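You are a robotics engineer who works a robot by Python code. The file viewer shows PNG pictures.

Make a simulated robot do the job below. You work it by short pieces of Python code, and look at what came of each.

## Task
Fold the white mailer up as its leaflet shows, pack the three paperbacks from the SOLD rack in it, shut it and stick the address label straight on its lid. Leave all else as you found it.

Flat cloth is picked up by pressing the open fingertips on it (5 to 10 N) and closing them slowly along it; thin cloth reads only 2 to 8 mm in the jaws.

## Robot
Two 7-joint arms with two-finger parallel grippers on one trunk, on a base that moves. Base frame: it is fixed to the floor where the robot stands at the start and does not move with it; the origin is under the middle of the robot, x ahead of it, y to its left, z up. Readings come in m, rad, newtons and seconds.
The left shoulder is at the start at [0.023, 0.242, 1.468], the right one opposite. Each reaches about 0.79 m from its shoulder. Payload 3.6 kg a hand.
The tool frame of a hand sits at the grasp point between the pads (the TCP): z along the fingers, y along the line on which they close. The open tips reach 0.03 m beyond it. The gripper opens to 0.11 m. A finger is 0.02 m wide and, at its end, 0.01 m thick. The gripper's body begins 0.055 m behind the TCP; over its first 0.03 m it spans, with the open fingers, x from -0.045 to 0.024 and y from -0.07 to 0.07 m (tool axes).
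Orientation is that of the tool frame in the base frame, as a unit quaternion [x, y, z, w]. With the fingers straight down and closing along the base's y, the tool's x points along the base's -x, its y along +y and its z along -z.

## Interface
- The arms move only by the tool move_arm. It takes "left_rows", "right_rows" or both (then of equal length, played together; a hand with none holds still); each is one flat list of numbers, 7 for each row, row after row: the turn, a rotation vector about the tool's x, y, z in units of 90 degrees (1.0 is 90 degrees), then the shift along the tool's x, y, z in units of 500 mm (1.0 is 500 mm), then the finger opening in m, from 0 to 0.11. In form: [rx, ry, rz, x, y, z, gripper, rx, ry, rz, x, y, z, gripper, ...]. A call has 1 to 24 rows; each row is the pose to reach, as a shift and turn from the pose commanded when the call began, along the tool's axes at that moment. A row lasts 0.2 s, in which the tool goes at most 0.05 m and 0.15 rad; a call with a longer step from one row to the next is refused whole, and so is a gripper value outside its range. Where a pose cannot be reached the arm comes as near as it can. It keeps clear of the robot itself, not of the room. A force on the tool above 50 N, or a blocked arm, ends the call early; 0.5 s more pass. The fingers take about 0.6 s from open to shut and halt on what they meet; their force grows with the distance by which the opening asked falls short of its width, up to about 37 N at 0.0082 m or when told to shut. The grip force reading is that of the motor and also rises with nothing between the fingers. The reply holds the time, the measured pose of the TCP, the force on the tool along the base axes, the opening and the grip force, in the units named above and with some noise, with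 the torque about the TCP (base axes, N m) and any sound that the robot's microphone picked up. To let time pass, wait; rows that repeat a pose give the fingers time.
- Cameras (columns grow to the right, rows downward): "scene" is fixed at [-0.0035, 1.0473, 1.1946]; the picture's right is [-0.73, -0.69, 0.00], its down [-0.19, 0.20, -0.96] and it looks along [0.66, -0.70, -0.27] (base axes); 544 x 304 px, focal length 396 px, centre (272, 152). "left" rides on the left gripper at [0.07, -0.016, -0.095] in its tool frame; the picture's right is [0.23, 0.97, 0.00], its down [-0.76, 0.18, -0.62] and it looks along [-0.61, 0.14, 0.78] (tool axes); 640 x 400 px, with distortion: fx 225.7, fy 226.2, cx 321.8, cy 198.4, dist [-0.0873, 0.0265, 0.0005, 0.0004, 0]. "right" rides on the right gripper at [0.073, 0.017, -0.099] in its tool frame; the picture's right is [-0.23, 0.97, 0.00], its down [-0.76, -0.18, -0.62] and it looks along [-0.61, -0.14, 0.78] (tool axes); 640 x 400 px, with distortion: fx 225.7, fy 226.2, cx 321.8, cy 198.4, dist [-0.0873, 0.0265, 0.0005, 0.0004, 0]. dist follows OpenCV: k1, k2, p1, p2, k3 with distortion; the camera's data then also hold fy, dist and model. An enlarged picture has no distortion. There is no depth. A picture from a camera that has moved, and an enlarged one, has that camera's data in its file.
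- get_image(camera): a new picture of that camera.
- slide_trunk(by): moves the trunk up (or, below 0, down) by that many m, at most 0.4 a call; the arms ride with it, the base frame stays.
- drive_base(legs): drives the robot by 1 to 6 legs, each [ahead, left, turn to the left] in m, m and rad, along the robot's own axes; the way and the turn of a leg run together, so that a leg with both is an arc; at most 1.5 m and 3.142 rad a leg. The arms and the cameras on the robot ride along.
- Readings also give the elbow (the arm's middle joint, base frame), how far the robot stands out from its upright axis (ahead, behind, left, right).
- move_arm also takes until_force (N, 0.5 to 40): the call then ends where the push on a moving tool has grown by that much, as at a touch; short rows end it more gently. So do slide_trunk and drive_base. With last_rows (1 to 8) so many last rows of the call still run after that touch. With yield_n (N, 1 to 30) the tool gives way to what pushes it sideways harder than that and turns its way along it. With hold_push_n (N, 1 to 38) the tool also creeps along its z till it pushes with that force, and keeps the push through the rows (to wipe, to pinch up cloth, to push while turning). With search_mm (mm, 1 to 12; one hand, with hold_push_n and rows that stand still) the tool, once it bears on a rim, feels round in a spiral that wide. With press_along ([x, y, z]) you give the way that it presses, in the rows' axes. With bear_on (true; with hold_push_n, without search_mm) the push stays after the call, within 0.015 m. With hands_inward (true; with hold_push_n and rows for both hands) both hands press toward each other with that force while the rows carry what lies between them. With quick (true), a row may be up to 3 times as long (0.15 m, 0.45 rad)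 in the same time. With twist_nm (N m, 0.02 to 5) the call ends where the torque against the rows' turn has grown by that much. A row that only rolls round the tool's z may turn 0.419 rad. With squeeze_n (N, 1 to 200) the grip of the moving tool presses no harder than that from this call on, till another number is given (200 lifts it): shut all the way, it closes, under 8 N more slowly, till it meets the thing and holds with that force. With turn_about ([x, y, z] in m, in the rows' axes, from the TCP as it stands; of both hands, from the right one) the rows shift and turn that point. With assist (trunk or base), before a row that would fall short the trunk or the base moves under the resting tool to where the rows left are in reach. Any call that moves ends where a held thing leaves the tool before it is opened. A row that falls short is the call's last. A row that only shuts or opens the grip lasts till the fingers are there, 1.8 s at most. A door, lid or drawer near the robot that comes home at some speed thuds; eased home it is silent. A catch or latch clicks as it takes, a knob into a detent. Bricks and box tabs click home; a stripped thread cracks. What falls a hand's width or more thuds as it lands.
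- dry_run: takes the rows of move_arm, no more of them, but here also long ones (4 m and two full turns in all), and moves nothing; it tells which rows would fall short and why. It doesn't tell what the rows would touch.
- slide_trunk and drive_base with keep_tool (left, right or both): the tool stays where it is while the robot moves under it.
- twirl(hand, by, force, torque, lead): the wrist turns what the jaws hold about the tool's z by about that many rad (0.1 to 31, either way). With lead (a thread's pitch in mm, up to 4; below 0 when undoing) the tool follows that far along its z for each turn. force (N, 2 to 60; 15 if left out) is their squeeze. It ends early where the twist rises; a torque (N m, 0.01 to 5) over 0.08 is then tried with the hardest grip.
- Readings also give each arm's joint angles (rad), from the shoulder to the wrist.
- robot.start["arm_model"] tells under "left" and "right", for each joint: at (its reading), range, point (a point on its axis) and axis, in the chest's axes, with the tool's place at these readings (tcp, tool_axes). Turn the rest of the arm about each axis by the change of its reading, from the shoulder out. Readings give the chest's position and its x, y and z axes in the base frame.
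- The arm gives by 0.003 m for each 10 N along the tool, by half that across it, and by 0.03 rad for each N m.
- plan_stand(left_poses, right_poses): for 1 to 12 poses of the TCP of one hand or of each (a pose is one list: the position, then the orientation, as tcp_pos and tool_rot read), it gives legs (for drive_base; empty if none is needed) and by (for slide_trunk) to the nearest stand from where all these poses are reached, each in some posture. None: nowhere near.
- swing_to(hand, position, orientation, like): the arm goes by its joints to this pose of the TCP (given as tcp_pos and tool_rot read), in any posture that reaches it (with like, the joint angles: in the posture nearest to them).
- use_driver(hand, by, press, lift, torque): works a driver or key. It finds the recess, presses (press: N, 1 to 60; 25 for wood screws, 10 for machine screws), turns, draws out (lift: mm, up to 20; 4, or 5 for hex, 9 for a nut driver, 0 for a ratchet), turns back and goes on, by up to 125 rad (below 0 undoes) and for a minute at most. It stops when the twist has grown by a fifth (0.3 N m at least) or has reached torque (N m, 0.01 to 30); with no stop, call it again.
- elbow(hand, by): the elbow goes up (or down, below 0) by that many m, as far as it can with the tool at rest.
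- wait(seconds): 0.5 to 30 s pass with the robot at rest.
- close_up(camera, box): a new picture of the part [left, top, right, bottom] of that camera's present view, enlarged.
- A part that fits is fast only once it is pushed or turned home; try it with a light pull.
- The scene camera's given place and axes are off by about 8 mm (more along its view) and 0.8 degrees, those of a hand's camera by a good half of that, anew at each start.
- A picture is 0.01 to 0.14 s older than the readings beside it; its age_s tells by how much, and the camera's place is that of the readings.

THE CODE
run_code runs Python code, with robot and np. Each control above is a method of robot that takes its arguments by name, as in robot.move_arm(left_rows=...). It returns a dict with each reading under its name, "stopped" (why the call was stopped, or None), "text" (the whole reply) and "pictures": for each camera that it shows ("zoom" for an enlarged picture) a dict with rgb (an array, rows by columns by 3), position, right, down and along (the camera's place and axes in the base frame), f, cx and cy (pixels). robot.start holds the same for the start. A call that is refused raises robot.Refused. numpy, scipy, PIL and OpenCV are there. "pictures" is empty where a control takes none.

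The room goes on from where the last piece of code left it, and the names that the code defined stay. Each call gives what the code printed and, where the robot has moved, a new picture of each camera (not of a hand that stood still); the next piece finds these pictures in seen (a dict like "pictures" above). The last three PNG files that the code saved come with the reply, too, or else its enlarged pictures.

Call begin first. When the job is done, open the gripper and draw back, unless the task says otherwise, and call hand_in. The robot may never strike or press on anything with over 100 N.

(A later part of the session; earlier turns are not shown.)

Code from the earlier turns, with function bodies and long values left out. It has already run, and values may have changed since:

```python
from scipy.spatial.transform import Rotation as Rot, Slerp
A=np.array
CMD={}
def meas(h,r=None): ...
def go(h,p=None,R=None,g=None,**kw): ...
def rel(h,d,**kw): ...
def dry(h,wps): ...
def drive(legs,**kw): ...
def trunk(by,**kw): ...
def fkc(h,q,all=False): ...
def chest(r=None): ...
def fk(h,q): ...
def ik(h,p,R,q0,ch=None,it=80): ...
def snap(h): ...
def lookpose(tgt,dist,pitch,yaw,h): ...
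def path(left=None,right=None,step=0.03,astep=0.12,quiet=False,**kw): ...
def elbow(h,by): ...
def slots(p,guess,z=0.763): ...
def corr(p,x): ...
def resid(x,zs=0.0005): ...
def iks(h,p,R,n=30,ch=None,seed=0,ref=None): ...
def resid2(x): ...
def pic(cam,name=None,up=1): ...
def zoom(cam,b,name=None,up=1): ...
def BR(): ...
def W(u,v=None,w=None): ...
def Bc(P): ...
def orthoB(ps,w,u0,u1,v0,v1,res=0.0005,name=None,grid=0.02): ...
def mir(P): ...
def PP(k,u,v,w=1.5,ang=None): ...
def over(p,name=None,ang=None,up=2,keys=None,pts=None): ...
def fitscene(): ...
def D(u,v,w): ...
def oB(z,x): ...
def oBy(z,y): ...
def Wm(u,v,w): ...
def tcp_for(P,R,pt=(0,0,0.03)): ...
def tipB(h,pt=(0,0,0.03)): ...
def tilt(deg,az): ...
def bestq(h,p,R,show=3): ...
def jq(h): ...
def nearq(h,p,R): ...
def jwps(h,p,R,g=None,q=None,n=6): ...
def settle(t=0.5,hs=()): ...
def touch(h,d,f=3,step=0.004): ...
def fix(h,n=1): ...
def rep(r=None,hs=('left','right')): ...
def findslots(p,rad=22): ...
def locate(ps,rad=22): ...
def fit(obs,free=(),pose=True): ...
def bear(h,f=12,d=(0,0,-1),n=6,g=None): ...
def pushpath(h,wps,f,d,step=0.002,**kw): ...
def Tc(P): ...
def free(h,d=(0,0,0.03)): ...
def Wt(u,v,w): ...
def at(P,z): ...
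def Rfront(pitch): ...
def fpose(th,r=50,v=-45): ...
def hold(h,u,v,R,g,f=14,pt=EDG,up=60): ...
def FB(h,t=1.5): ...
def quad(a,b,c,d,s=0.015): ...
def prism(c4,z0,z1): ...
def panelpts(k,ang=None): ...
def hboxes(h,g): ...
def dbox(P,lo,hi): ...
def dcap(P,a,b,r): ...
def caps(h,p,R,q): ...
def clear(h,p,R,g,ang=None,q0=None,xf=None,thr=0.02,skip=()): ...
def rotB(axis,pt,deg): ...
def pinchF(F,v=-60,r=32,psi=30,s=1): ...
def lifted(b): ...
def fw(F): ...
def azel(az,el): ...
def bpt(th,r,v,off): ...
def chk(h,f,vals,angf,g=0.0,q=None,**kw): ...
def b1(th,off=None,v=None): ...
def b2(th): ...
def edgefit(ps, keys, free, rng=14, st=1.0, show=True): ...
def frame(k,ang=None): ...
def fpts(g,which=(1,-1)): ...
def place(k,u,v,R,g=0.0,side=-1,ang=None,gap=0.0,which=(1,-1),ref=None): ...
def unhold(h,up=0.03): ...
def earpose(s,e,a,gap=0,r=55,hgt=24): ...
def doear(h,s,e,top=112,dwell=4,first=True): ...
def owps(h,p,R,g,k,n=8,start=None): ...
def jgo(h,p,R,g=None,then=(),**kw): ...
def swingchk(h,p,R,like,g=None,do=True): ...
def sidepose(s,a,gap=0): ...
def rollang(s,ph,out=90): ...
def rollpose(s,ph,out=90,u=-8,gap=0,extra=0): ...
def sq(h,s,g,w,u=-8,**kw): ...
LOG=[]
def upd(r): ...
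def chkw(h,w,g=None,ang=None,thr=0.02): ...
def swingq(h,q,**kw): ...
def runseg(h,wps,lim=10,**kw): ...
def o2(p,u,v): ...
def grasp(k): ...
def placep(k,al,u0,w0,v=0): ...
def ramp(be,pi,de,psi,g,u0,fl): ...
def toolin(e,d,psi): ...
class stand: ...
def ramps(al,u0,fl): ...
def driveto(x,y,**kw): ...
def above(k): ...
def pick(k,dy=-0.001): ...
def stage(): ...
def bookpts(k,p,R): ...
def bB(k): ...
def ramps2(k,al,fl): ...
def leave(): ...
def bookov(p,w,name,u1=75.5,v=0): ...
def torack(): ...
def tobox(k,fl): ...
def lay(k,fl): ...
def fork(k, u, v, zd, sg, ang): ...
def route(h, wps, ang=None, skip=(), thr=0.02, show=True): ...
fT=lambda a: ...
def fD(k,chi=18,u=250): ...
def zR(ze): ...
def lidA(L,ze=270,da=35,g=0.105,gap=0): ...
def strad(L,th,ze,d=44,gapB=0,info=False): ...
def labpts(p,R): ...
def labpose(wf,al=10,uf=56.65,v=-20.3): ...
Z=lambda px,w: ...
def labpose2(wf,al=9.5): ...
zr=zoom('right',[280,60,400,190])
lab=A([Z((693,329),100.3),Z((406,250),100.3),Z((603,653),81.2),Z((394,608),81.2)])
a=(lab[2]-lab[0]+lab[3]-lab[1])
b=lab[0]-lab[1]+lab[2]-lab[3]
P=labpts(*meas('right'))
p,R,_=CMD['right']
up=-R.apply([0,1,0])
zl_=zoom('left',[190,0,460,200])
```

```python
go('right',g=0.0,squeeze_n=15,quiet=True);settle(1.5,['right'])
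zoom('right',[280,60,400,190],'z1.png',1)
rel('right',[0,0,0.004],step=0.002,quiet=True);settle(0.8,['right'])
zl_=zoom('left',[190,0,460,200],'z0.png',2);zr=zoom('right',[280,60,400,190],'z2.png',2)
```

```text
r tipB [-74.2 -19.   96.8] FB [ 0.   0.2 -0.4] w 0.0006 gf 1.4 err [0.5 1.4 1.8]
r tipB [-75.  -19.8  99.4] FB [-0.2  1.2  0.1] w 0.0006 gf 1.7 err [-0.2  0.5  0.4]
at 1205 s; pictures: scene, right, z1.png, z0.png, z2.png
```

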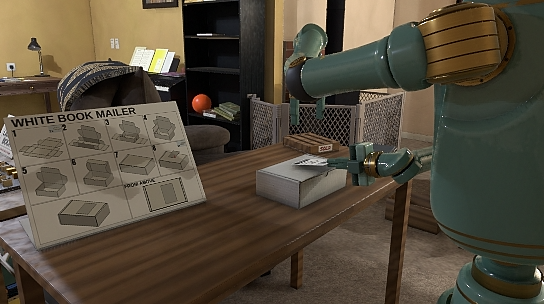

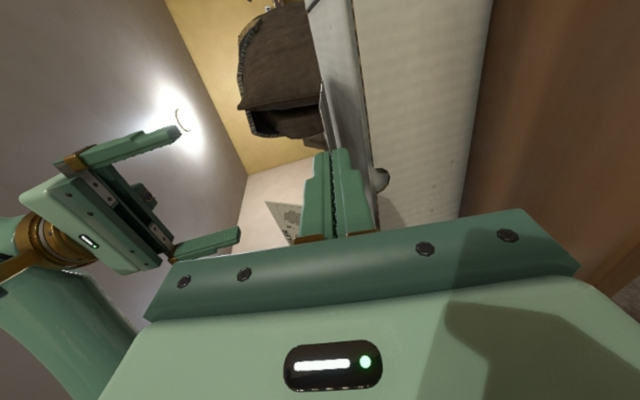

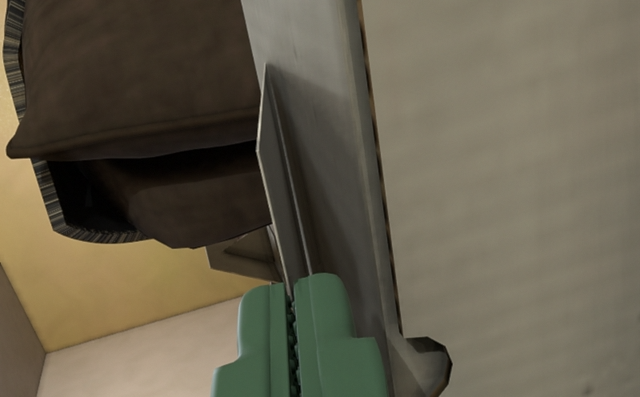

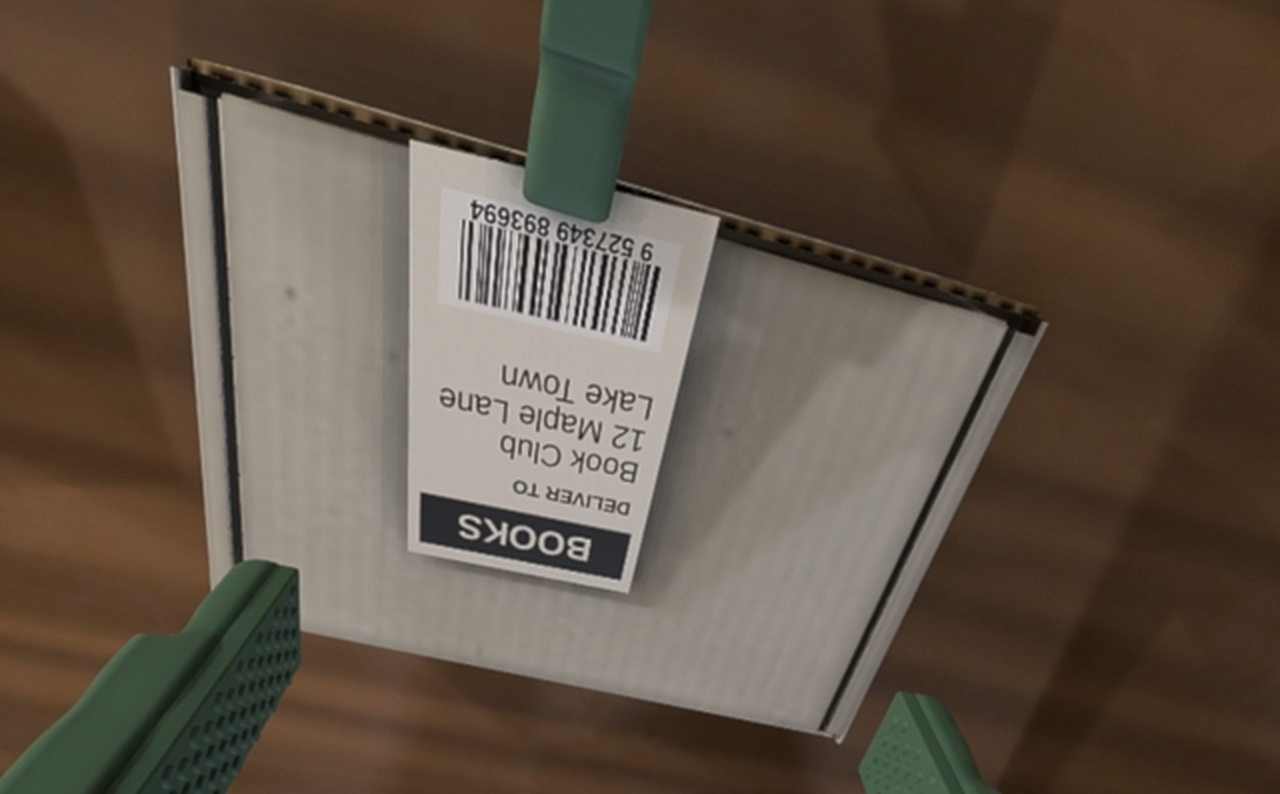

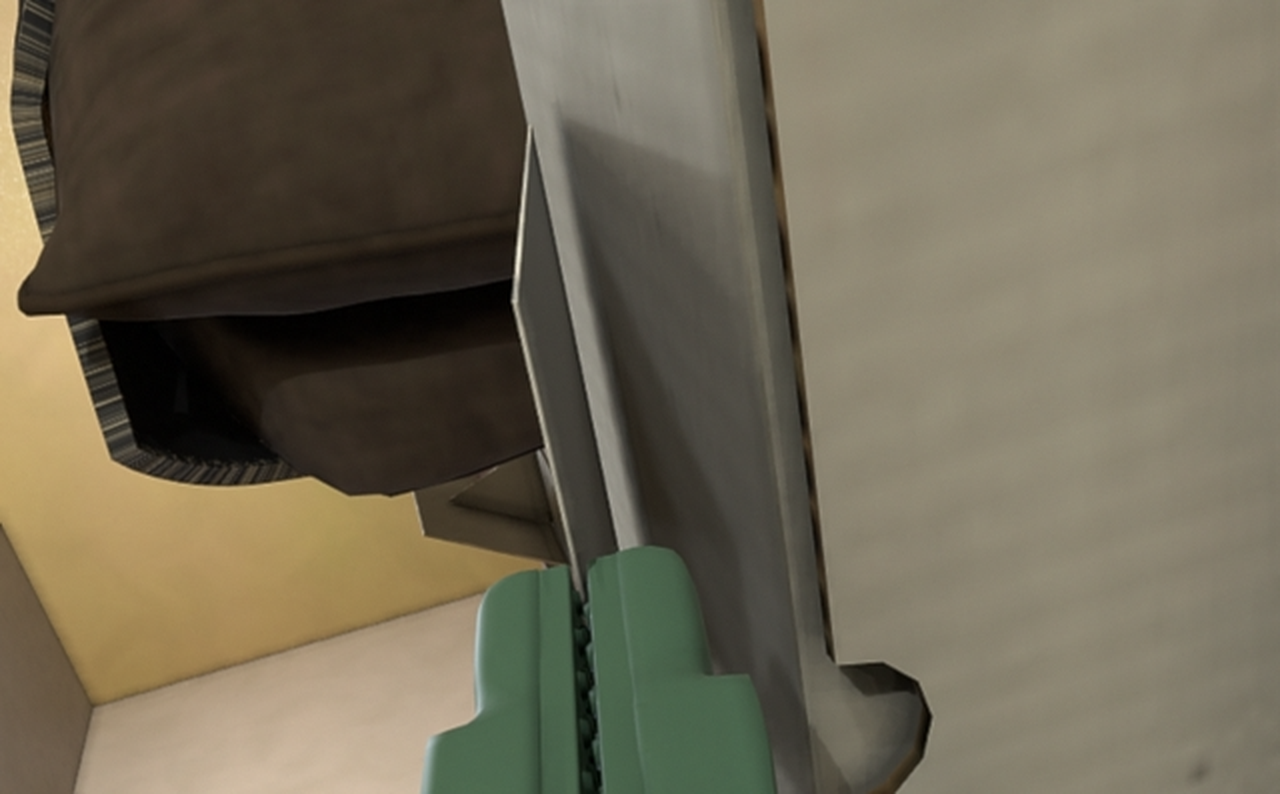

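```python
def labm(px,wn,wf):
    lab=A([Z(px[0],wn),Z(px[1],wn),Z(px[2],wf),Z(px[3],wf)]);print(lab.round(1),lab.mean(0))
    a=(lab[2]-lab[0]+lab[3]-lab[1]);b=lab[0]-lab[1]+lab[2]-lab[3]
    y=(np.degrees(np.arctan2(a[1],a[0])),np.degrees(np.arctan2(-b[0],b[1])));print('label yaw',y,'size',np.linalg.norm(a)/2,np.linalg.norm(b)/2);return lab,np.mean(y)
lab,yw=labm([(719,217),(410,139),(628,592),(408,550)],100.2,81)
far=(lab[2]+lab[3])/2;near=(lab[0]+lab[1])/2
p,R=meas('right');p,R=rotB((0,0,1),far,-0.25-yw)(p,R);p=p+D(57.5-far[0],-20.3-far[1],0)/1000
go('right',p,R,step=0.004,astep=0.01,quiet=True);settle(0.8,['right'])
zl_=zoom('left',[190,0,460,200],'z0.png',2);zr=zoom('right',[280,60,400,190],'z2.png',2)
```

```text
[[-80.5  18.2 100.2]
 [-78.  -57.8 100.2]
 [ 30.8  21.8  81. ]
 [ 33.1 -53.6  81. ]] [-23.6239 -17.8382  90.6   ]
label yaw (np.float64(2.00136357611178), np.float64(1.8232353404476584)) size 112.93131280992725 75.75465959976896
r tipB [-49.2 -19.3  99.2] FB [ 0.4 -0.1 -0.2] w 0.0006 gf 1.4 err [ 0.3  0.8 -0.2]
at 1208 s; pictures: scene, right, z0.png, z2.png
```

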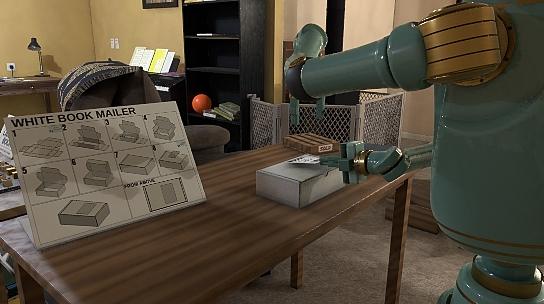

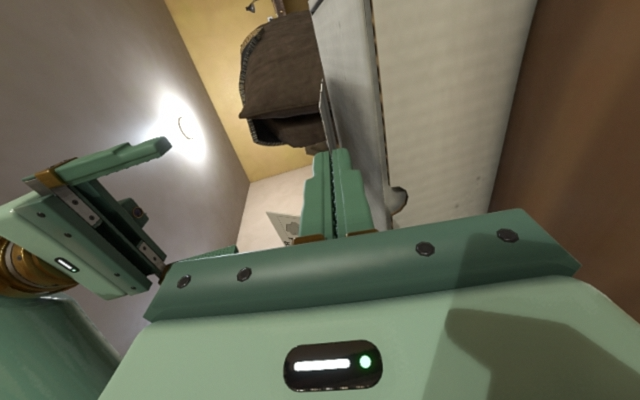

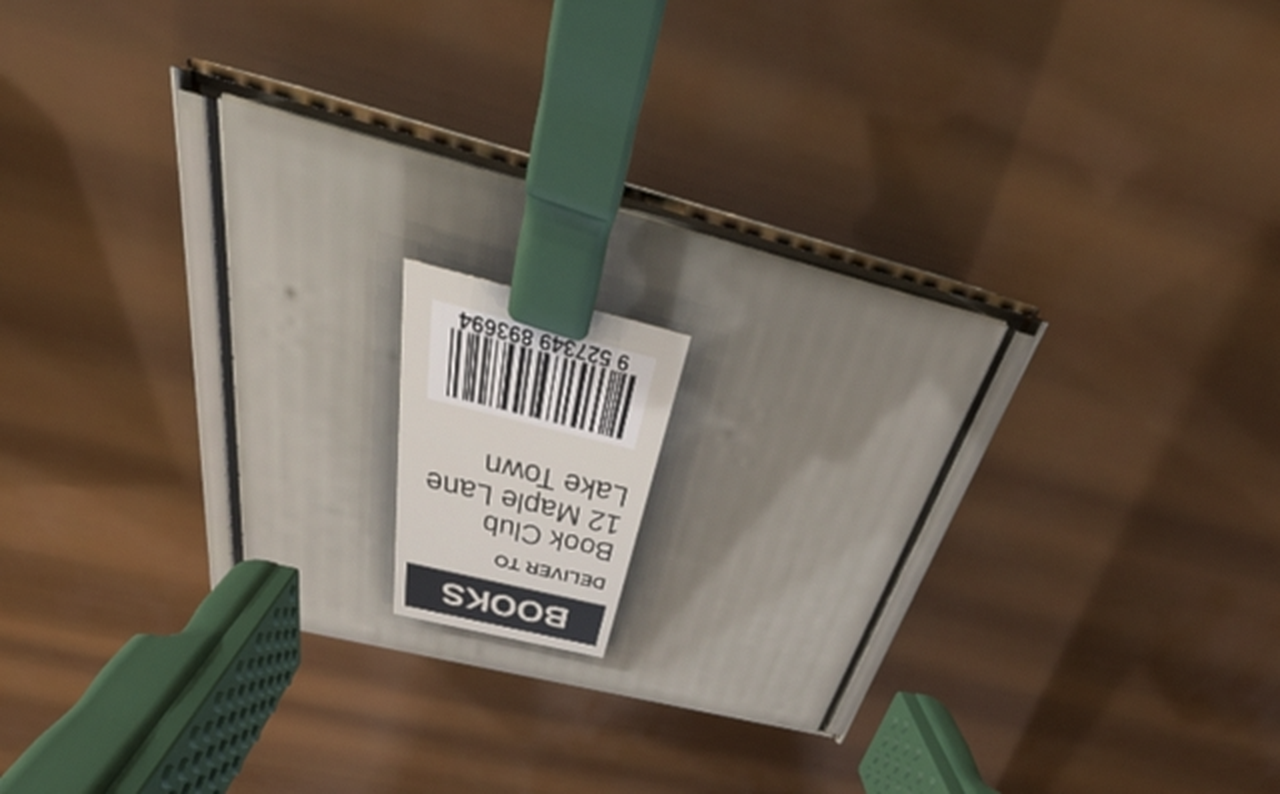

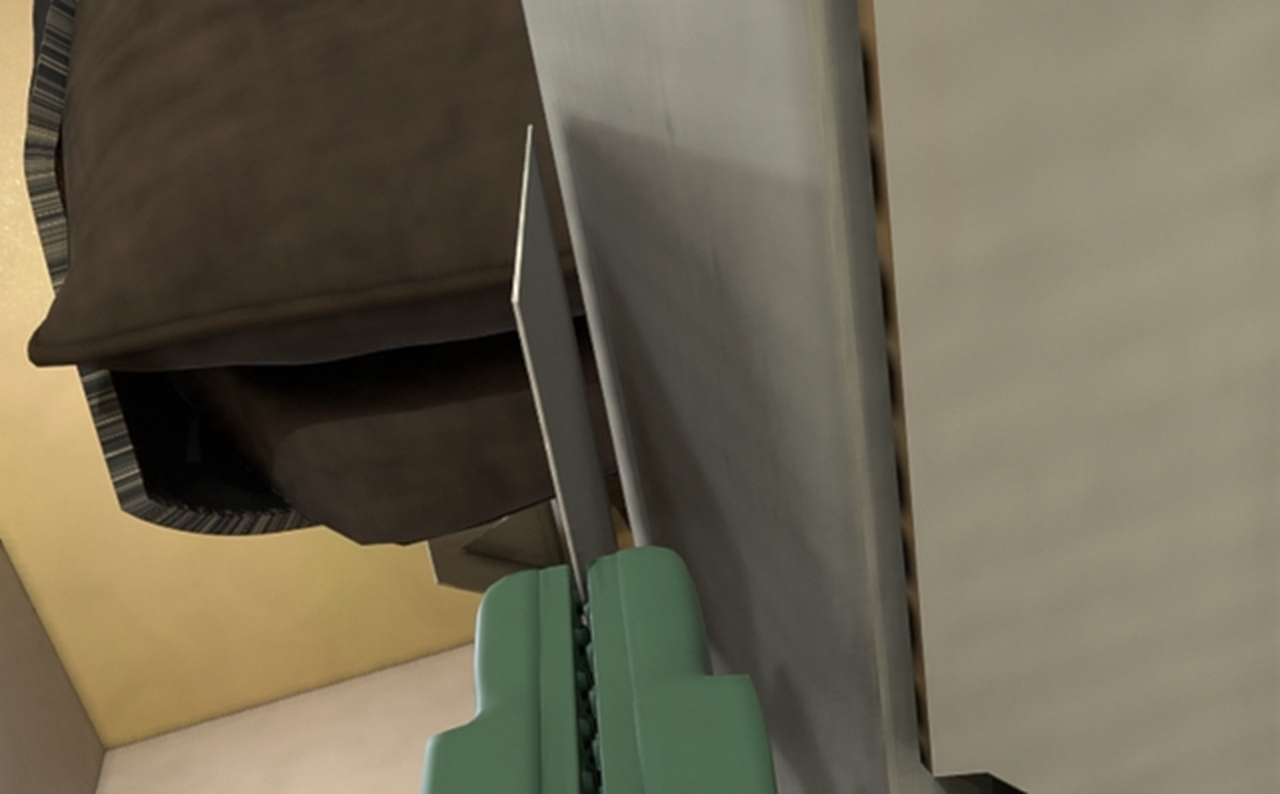

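```python
lab,yw=labm([(690,337),(404,259),(604,657),(394,612)],100,81)
rel('right',D(-0.0005,-0.0005,-0.0035),step=0.002,quiet=True);settle(0.6,['right'])
p,R,_=CMD['right'];up=-R.apply([0,1,0]);E=p+R.apply([0,0,0.0253])
go('right',p+up*0.002,R,0.006,quiet=True);go('right',p+up*0.0045,R,0.011,quiet=True);settle(0.8,['right'])
p,R,_=CMD['right'];Eb=Bc(E)*1000
w=[rotB((0,1,0),Eb,a)(p,R)+(0.011,) for a in (5,10,15,20,25)]
print([BR().inv().apply(x[1].apply([0,0,1])).round(2) for x in w[-1:]],dry('right',w))
assert w[-1][1].apply([0,0,1])[2]<-0.5
path(right=w,astep=0.03,quiet=True);settle(0.8,['right'])
zl_=zoom('left',[190,0,460,200],'z0.png',2);zoom('scene',[270,135,360,195],'z1.png',2)
```

```text
[[-53.1  18.6 100. ]
 [-53.2 -57.4 100. ]
 [ 57.7  19.2  81. ]
 [ 57.2 -56.7  81. ]] [  2.151 -19.052  90.5  ]
label yaw (np.float64(0.3502836743181036), np.float64(-0.22348298459903965)) size 112.1922303020567 75.98525672791105
r tipB [-48.7 -20.1  94.7] FB [ 0.4 -0.   0.3] w 0.0006 gf 1.1 err [ 1.4  0.6 -1.1]
r tipB [-49.5 -20.6 100.9] FB [-0.2  0.4  0. ] w 0.0107 gf 0.1 err [-0.2 -0.   0.7]
[array([ 0.82, -0.04, -0.57])] every row is in reach
r tipB [-48.  -20.5  98.1] FB [0.7 0.1 0.3] w 0.0107 gf 0.0 err [0.2 0.1 0.5]
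at 1216 s; pictures: scene, right, z0.png, z1.png
```

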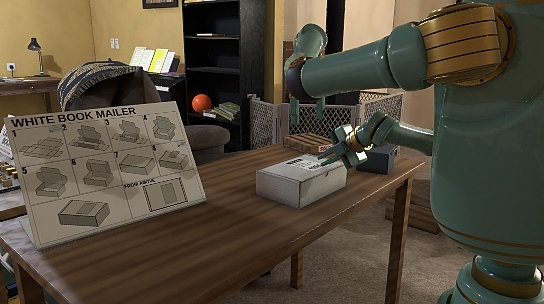

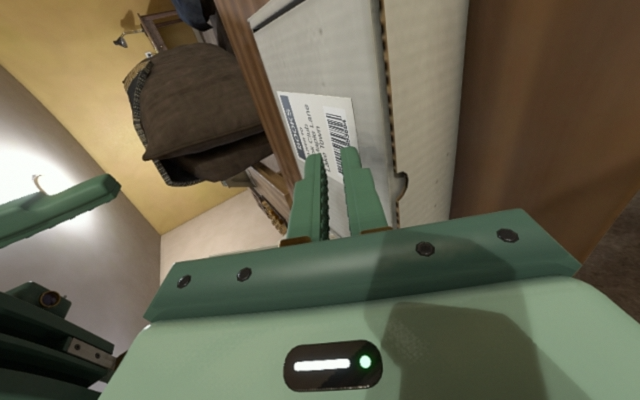

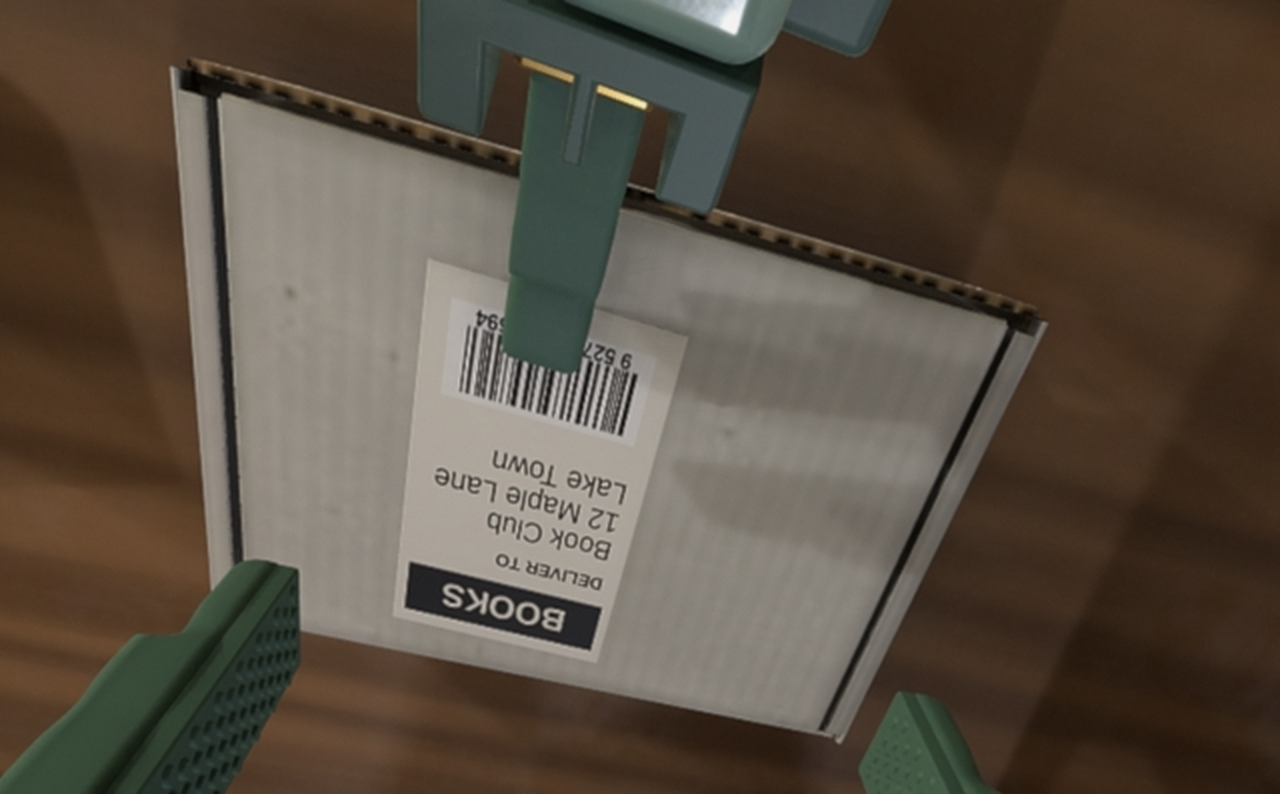

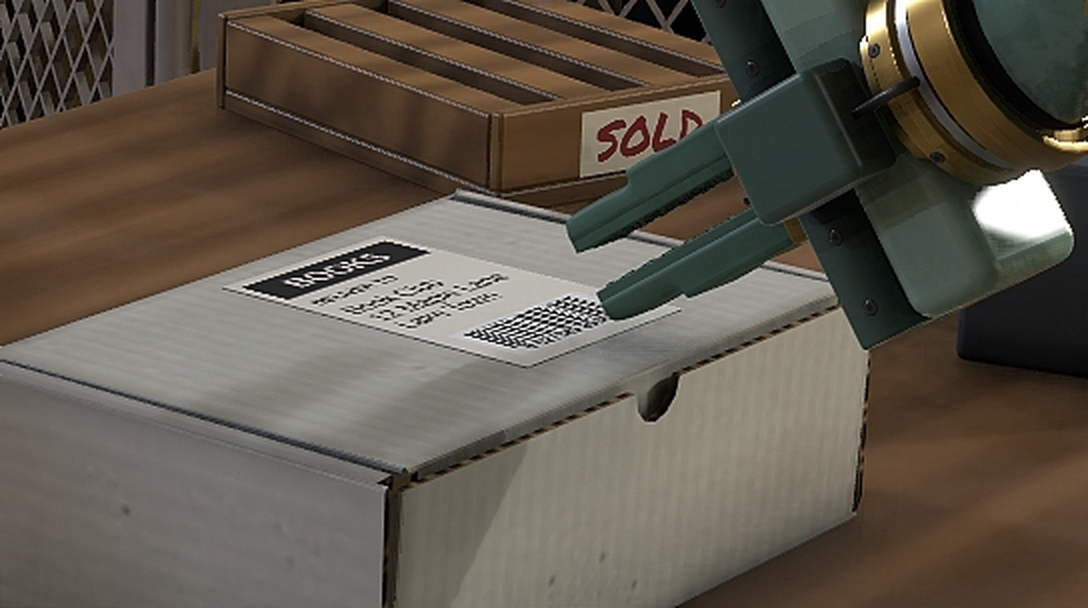

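```python
rel('right',D(-0.02,0,0.025),step=0.01,quiet=True);rel('right',D(-0.04,-0.10,0.02),quiet=True);settle(0.6,['right'])
zl_=zoom('left',[190,0,460,200],'z1.png',2);orthoB(zl_,0.0770,-0.1,0.1,-0.14,0.14,res=0.00025,name='z0.png')
lab,yw=labm([(688,338),(428,260),(597,662),(393,616)],77.2,77.2)
```

```text
r tipB [-107.6 -121.   143.6] FB [ 0.7 -0.3 -0.2] w 0.0107 gf 0.0 err [ 0.7 -0.4  1. ]
[[-49.3  20.6  77.2]
 [-51.1 -55.3  77.2]
 [ 62.4  17.5  77.2]
 [ 60.9 -57.7  77.2]] [  5.7282 -18.712   77.2   ]
label yaw (np.float64(-1.4037152266499926), np.float64(-1.2618546995381832)) size 111.9468090893244 75.55440447393848
at 1219 s; pictures: scene, right, z1.png, z0.png
```

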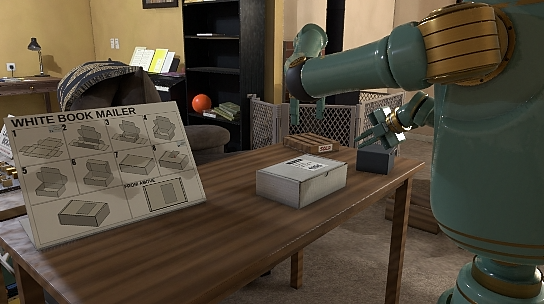

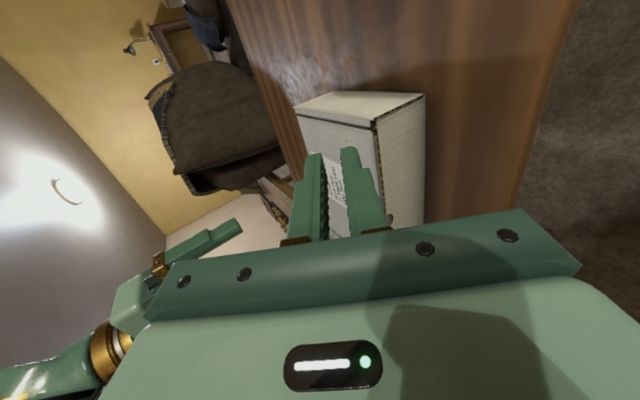

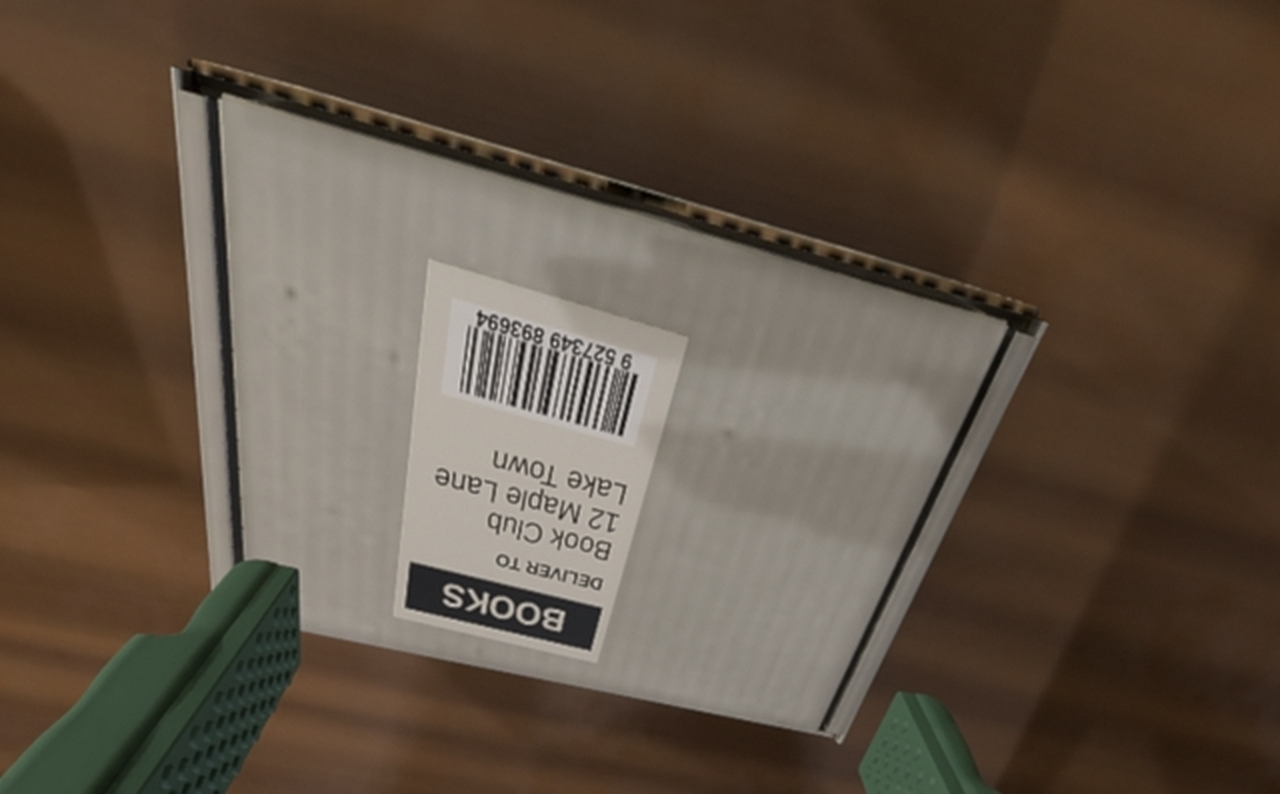

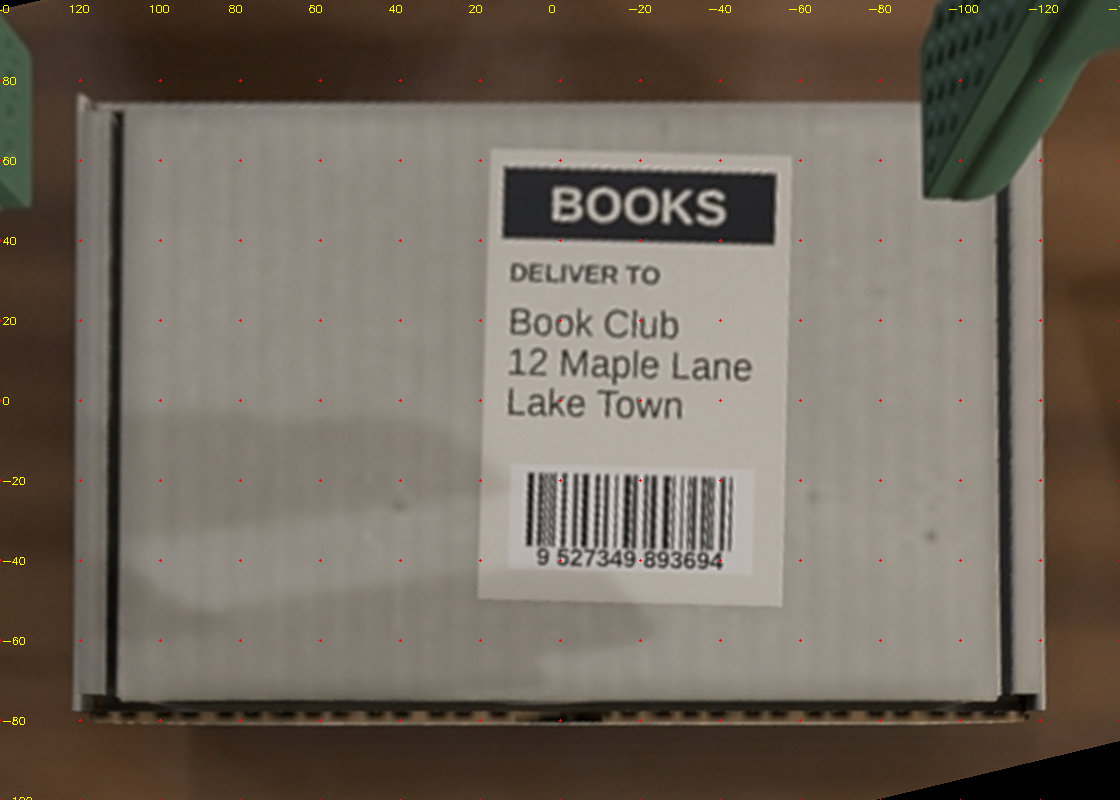

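```python
RV=oB((0,0,-1),(-1,0,0))
wL,bad=route('left',[(tcp_for(Wm(8,-18.7,100),RV),RV,0.0)])
assert not bad
path(left=wL,quiet=True);go('left',tcp_for(Wm(8,-18.7,80),RV),step=0.008,quiet=True);settle(1.0,['left'])
f0=FB('left',2);print(f0)
zoom('right',[280,100,400,220],'z1.png',2);z1=zoom('left',[200,30,440,240],'z0.png',2)
```

```text
end q [ 1.28 -0.19 -1.03  0.76  1.5  -2.01  1.52] [] every row is in reach
l tipB [  8.1 -17.8  80.2] FB [ 0.2  0.9 -0.1] w 0.0 gf 0.1 err [0.2 0.9 0.2]
[ 0.1  0.1 -0.6]
at 1225 s; pictures: scene, left, z1.png, z0.png
```

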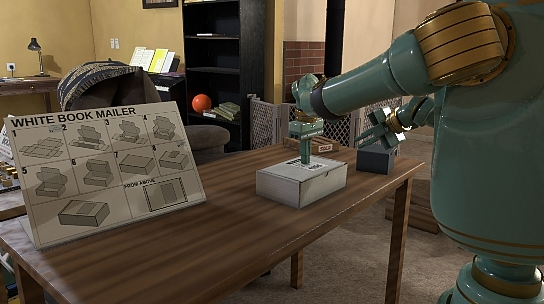

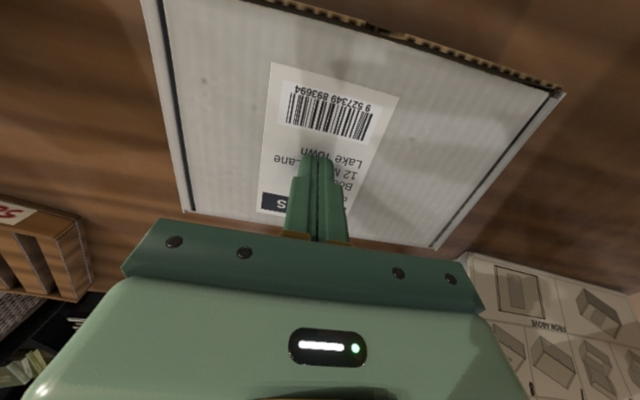

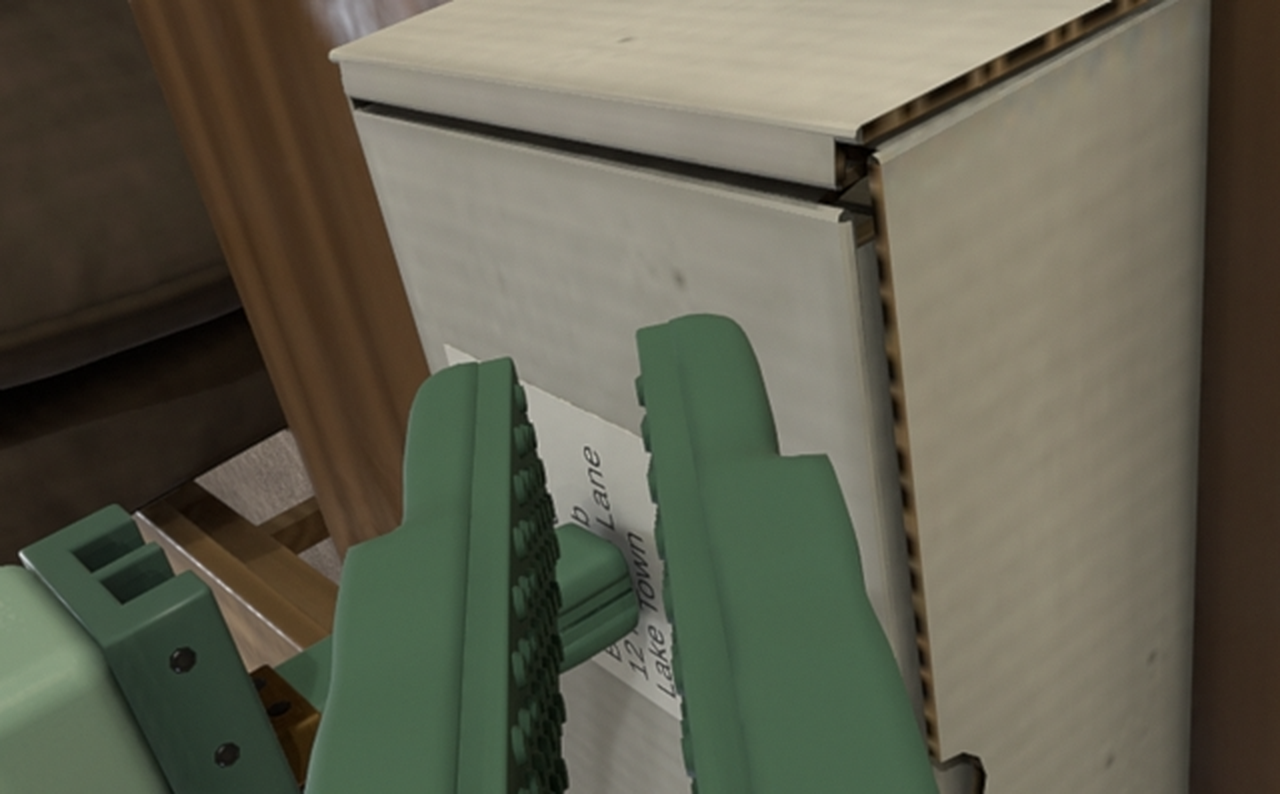

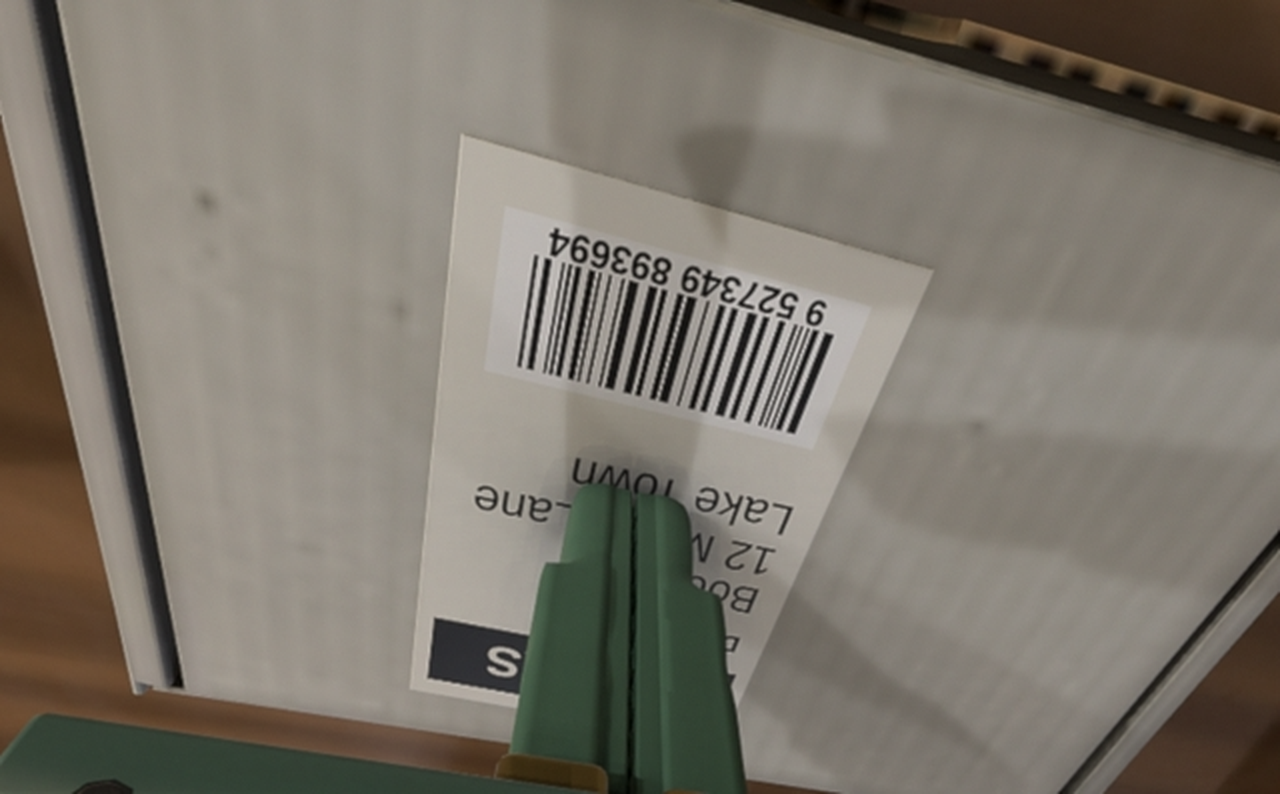

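```python
rel('left',[0,0,-0.002],step=0.001,quiet=True);settle(0.7,['left'])
p,R,_=CMD['left']
p1,R1=rotB((0,0,1),(8,-18.7,77),1.1)(p,R);p1=p1+D(-0.0065,-0.0012,0)
w=[(p,R,0.0)]*3+[(p+(p1-p)*t,R*Rot.from_rotvec((R.inv()*R1).as_rotvec()*t),0.0) for t in np.linspace(0,1,9)[1:]]+[(p1,R1,0.0)]*2
r=pushpath('left',w,1.0,(0,0,-1));print(r['text'][:300])
print(FB('left',1))
free('left',(0,0,0.03));settle(0.5,['left'])
zl_=zoom('left',[170,0,510,230]);orthoB(zl_,0.0770,-0.1,0.1,-0.14,0.14,res=0.00025,name='z0.png');print(LOG[-1])
```

```text
l tipB [  6.7 -17.7  78.2] FB [ 0.4 -0.2  0.3] w 0.0 gf 0.0 err [-1.3  1.   0.2]
l tipB [  1.6 -19.7  77.4] FB [1.4 0.7 2.5] w 0.0 gf 0.1 err [0. 0. 0.]
time_s: 1229.8
left_tcp_pos: [0.7099, 0.1506, 0.8674]
left_tool_rot: [-0.031, 1.0, 0.0, 0.0]
left_force: [1.4, 0.8, 2.5]
left_mean force: [1.68, 0.03, 1.49]
left_ft_torque: [-0.04, -0.02, -0.02]
left_grip_width: 0.0
left_gripper_force: 0.1
left_joint angles: [1.248, -0.18, -1.065, 0.764, 1.475, -1.9
[ 2.26 -0.9   1.4 ]
l tipB [  0.5 -17.1 106.3] FB [-0.2 -0.1 -0.1] w 0.0 gf 0.1 err [ 0.  -0.1  0. ]
(722.6, 'heard: click, click')
at 1232 s; pictures: scene, left, z0.png
```

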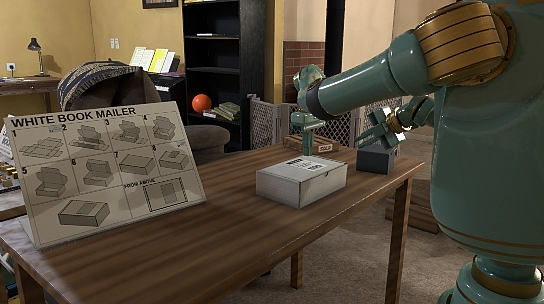

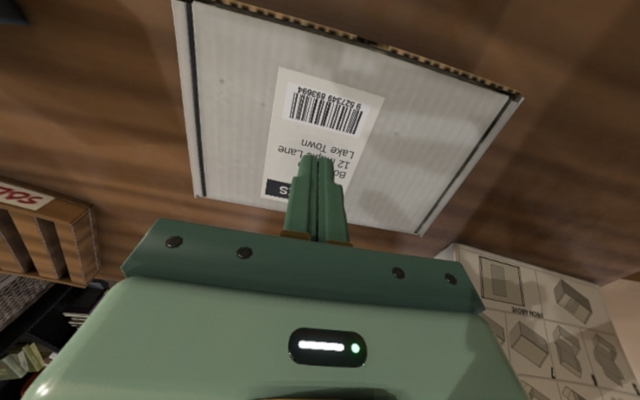

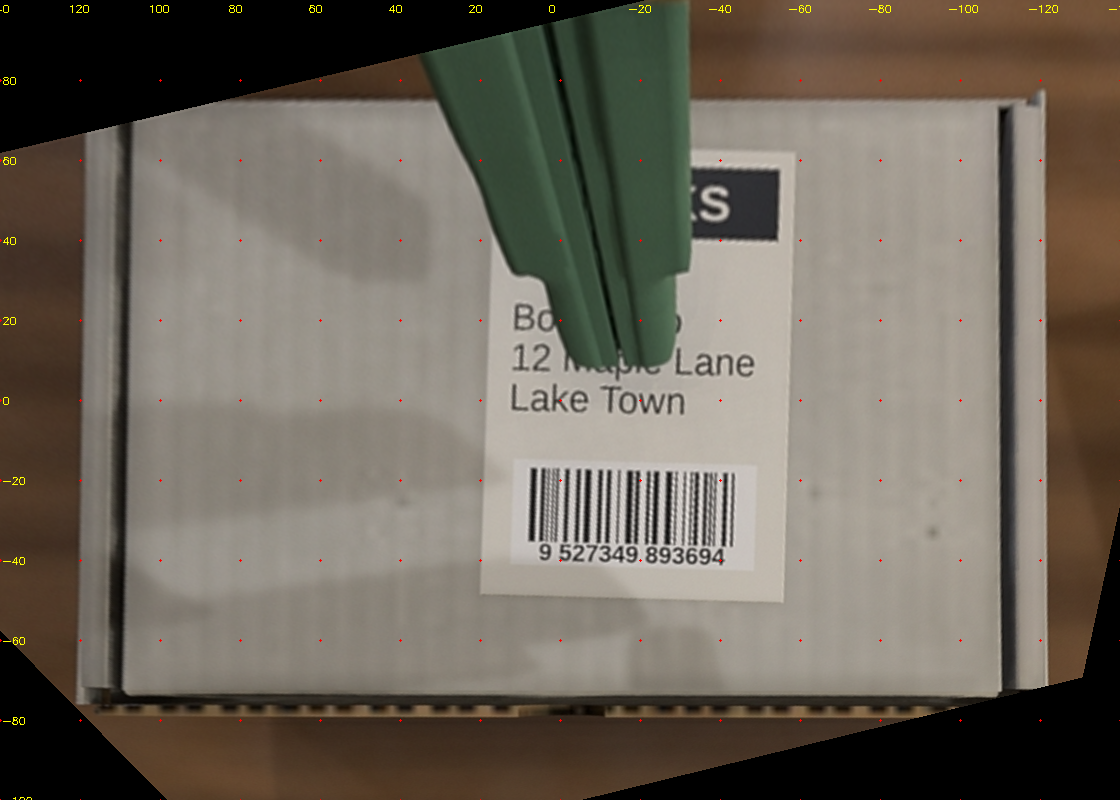

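```python
RP=oB(tilt(0,0),(-1,0,0))
def press(u,v,f,g=0.0,h='left',R=RP):
    r=go(h,tcp_for(Wm(u,v,92),R),R,g,quiet=True);assert not r['bad']
    go(h,tcp_for(Wm(u,v,80),R),R,step=0.006,quiet=True);settle(0.5)
    r=rel(h,[0,0,-0.012],step=0.0015,until_force=f,quiet=True);settle(1.0,[h])
    return r
driveto(0.19,0.16,keep_tool='left');print(jq('left').round(2),jq('right').round(2));rep()
print(dry('left',[(tcp_for(Wm(48,-19,92),RP),RP),(tcp_for(Wm(48,-19,72),RP),RP)]))
```

```text
stand [0.1884, 0.1613, 0.003] None
[ 1.18  0.   -1.07  1.2   1.68 -2.23  1.85] [ 0.48  0.6  -0.98  2.37  0.38 -1.9   0.1 ]
l tipB [  0.8 -17.5 106.4] FB [0.8 0.2 0.4] w 0.0 gf 0.0 err [0. 0. 0.]
r tipB [ -70.8 -147.6  144.5] FB [-0.2 -0.5 -0.3] w 0.0107 gf 0.1 err [0. 0. 0.]
every row is in reach
at 1234 s; pictures: scene, right
```

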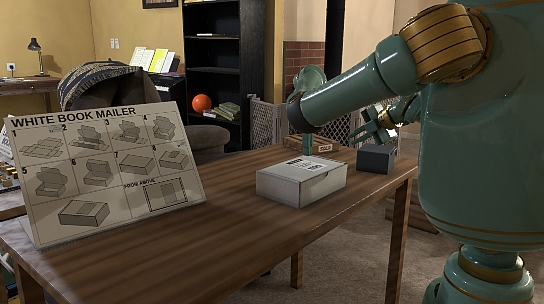

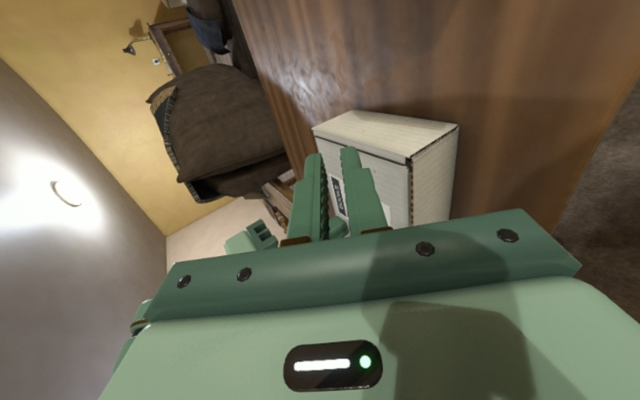

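```python
def press(u,v,f,g=0.0,h='left',R=RP,w0=78.8,n=10):
    r=go(h,tcp_for(Wm(u,v,92),R),R,g,quiet=True);assert not r['bad']
    go(h,tcp_for(Wm(u,v,w0),R),R,step=0.005,quiet=True);settle(0.6)
    p,R_,_=CMD[h];r=pushpath(h,[(p,R_,g)]*n,f,(0,0,-1));print(r[h+'_mean force'],LOG[-1])
    return r
press(50,-20,6)
zoom('scene',[270,135,360,195],'z1.png',2)
free('left',(0,0,0.015))
zoom('right',[290,110,430,230],'z0.png',2)
```

```text
l tipB [ 49.7 -21.9  76. ] FB [-0.1  3.1  7.6] w 0.0 gf 0.0 err [0. 0. 0.]
[0.06, 1.11, 4.6] (722.6, 'heard: click, click')
at 1240 s; pictures: scene, left, z1.png, z0.png
```

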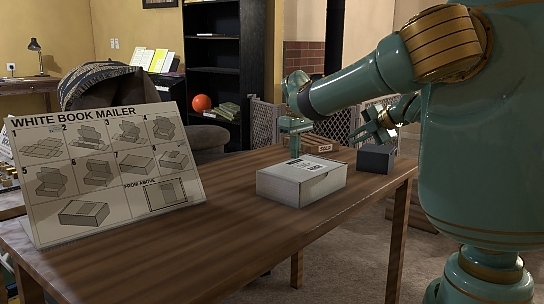

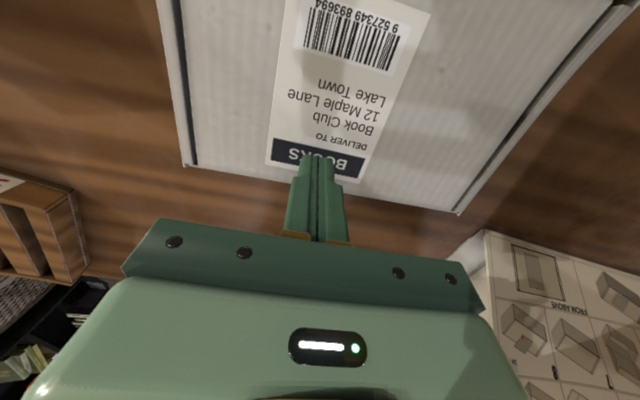

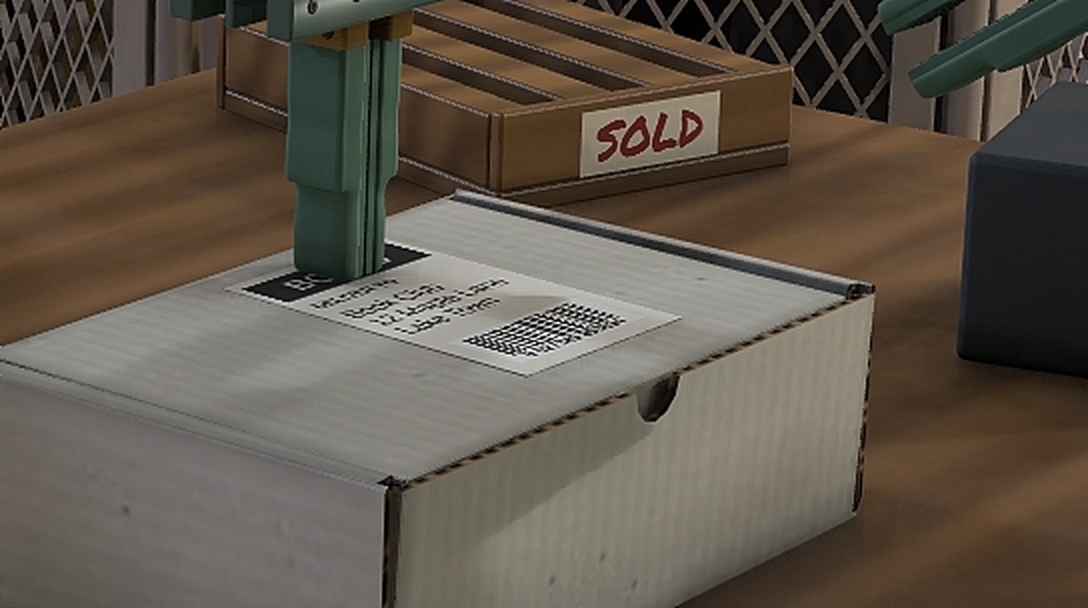

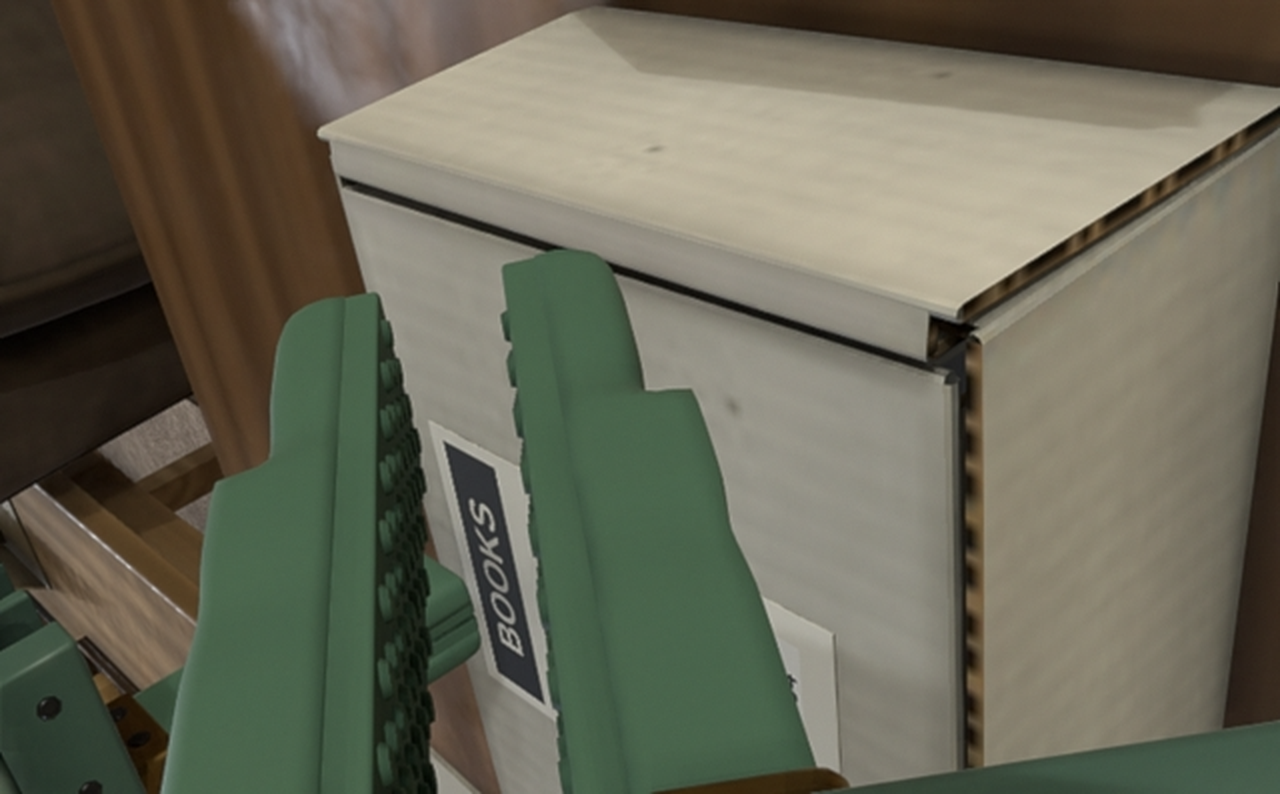

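```python
zoom('scene',[270,135,360,195],'z0.png',2)
press(6,-19,6,n=12)
zoom('scene',[270,135,360,195],'z1.png',2)
free('left',(0,0,0.02));settle(1)
zoom('scene',[270,135,360,195],'z2.png',2)
```

```text
l tipB [  5.8 -18.4  74.7] FB [-2.2  1.3  6.1] w 0.0 gf 0.0 err [0. 0. 0.]
[-1.56, 0.88, 5.18] (722.6, 'heard: click, click')
at 1247 s; pictures: scene, left, z0.png, z1.png, z2.png
```

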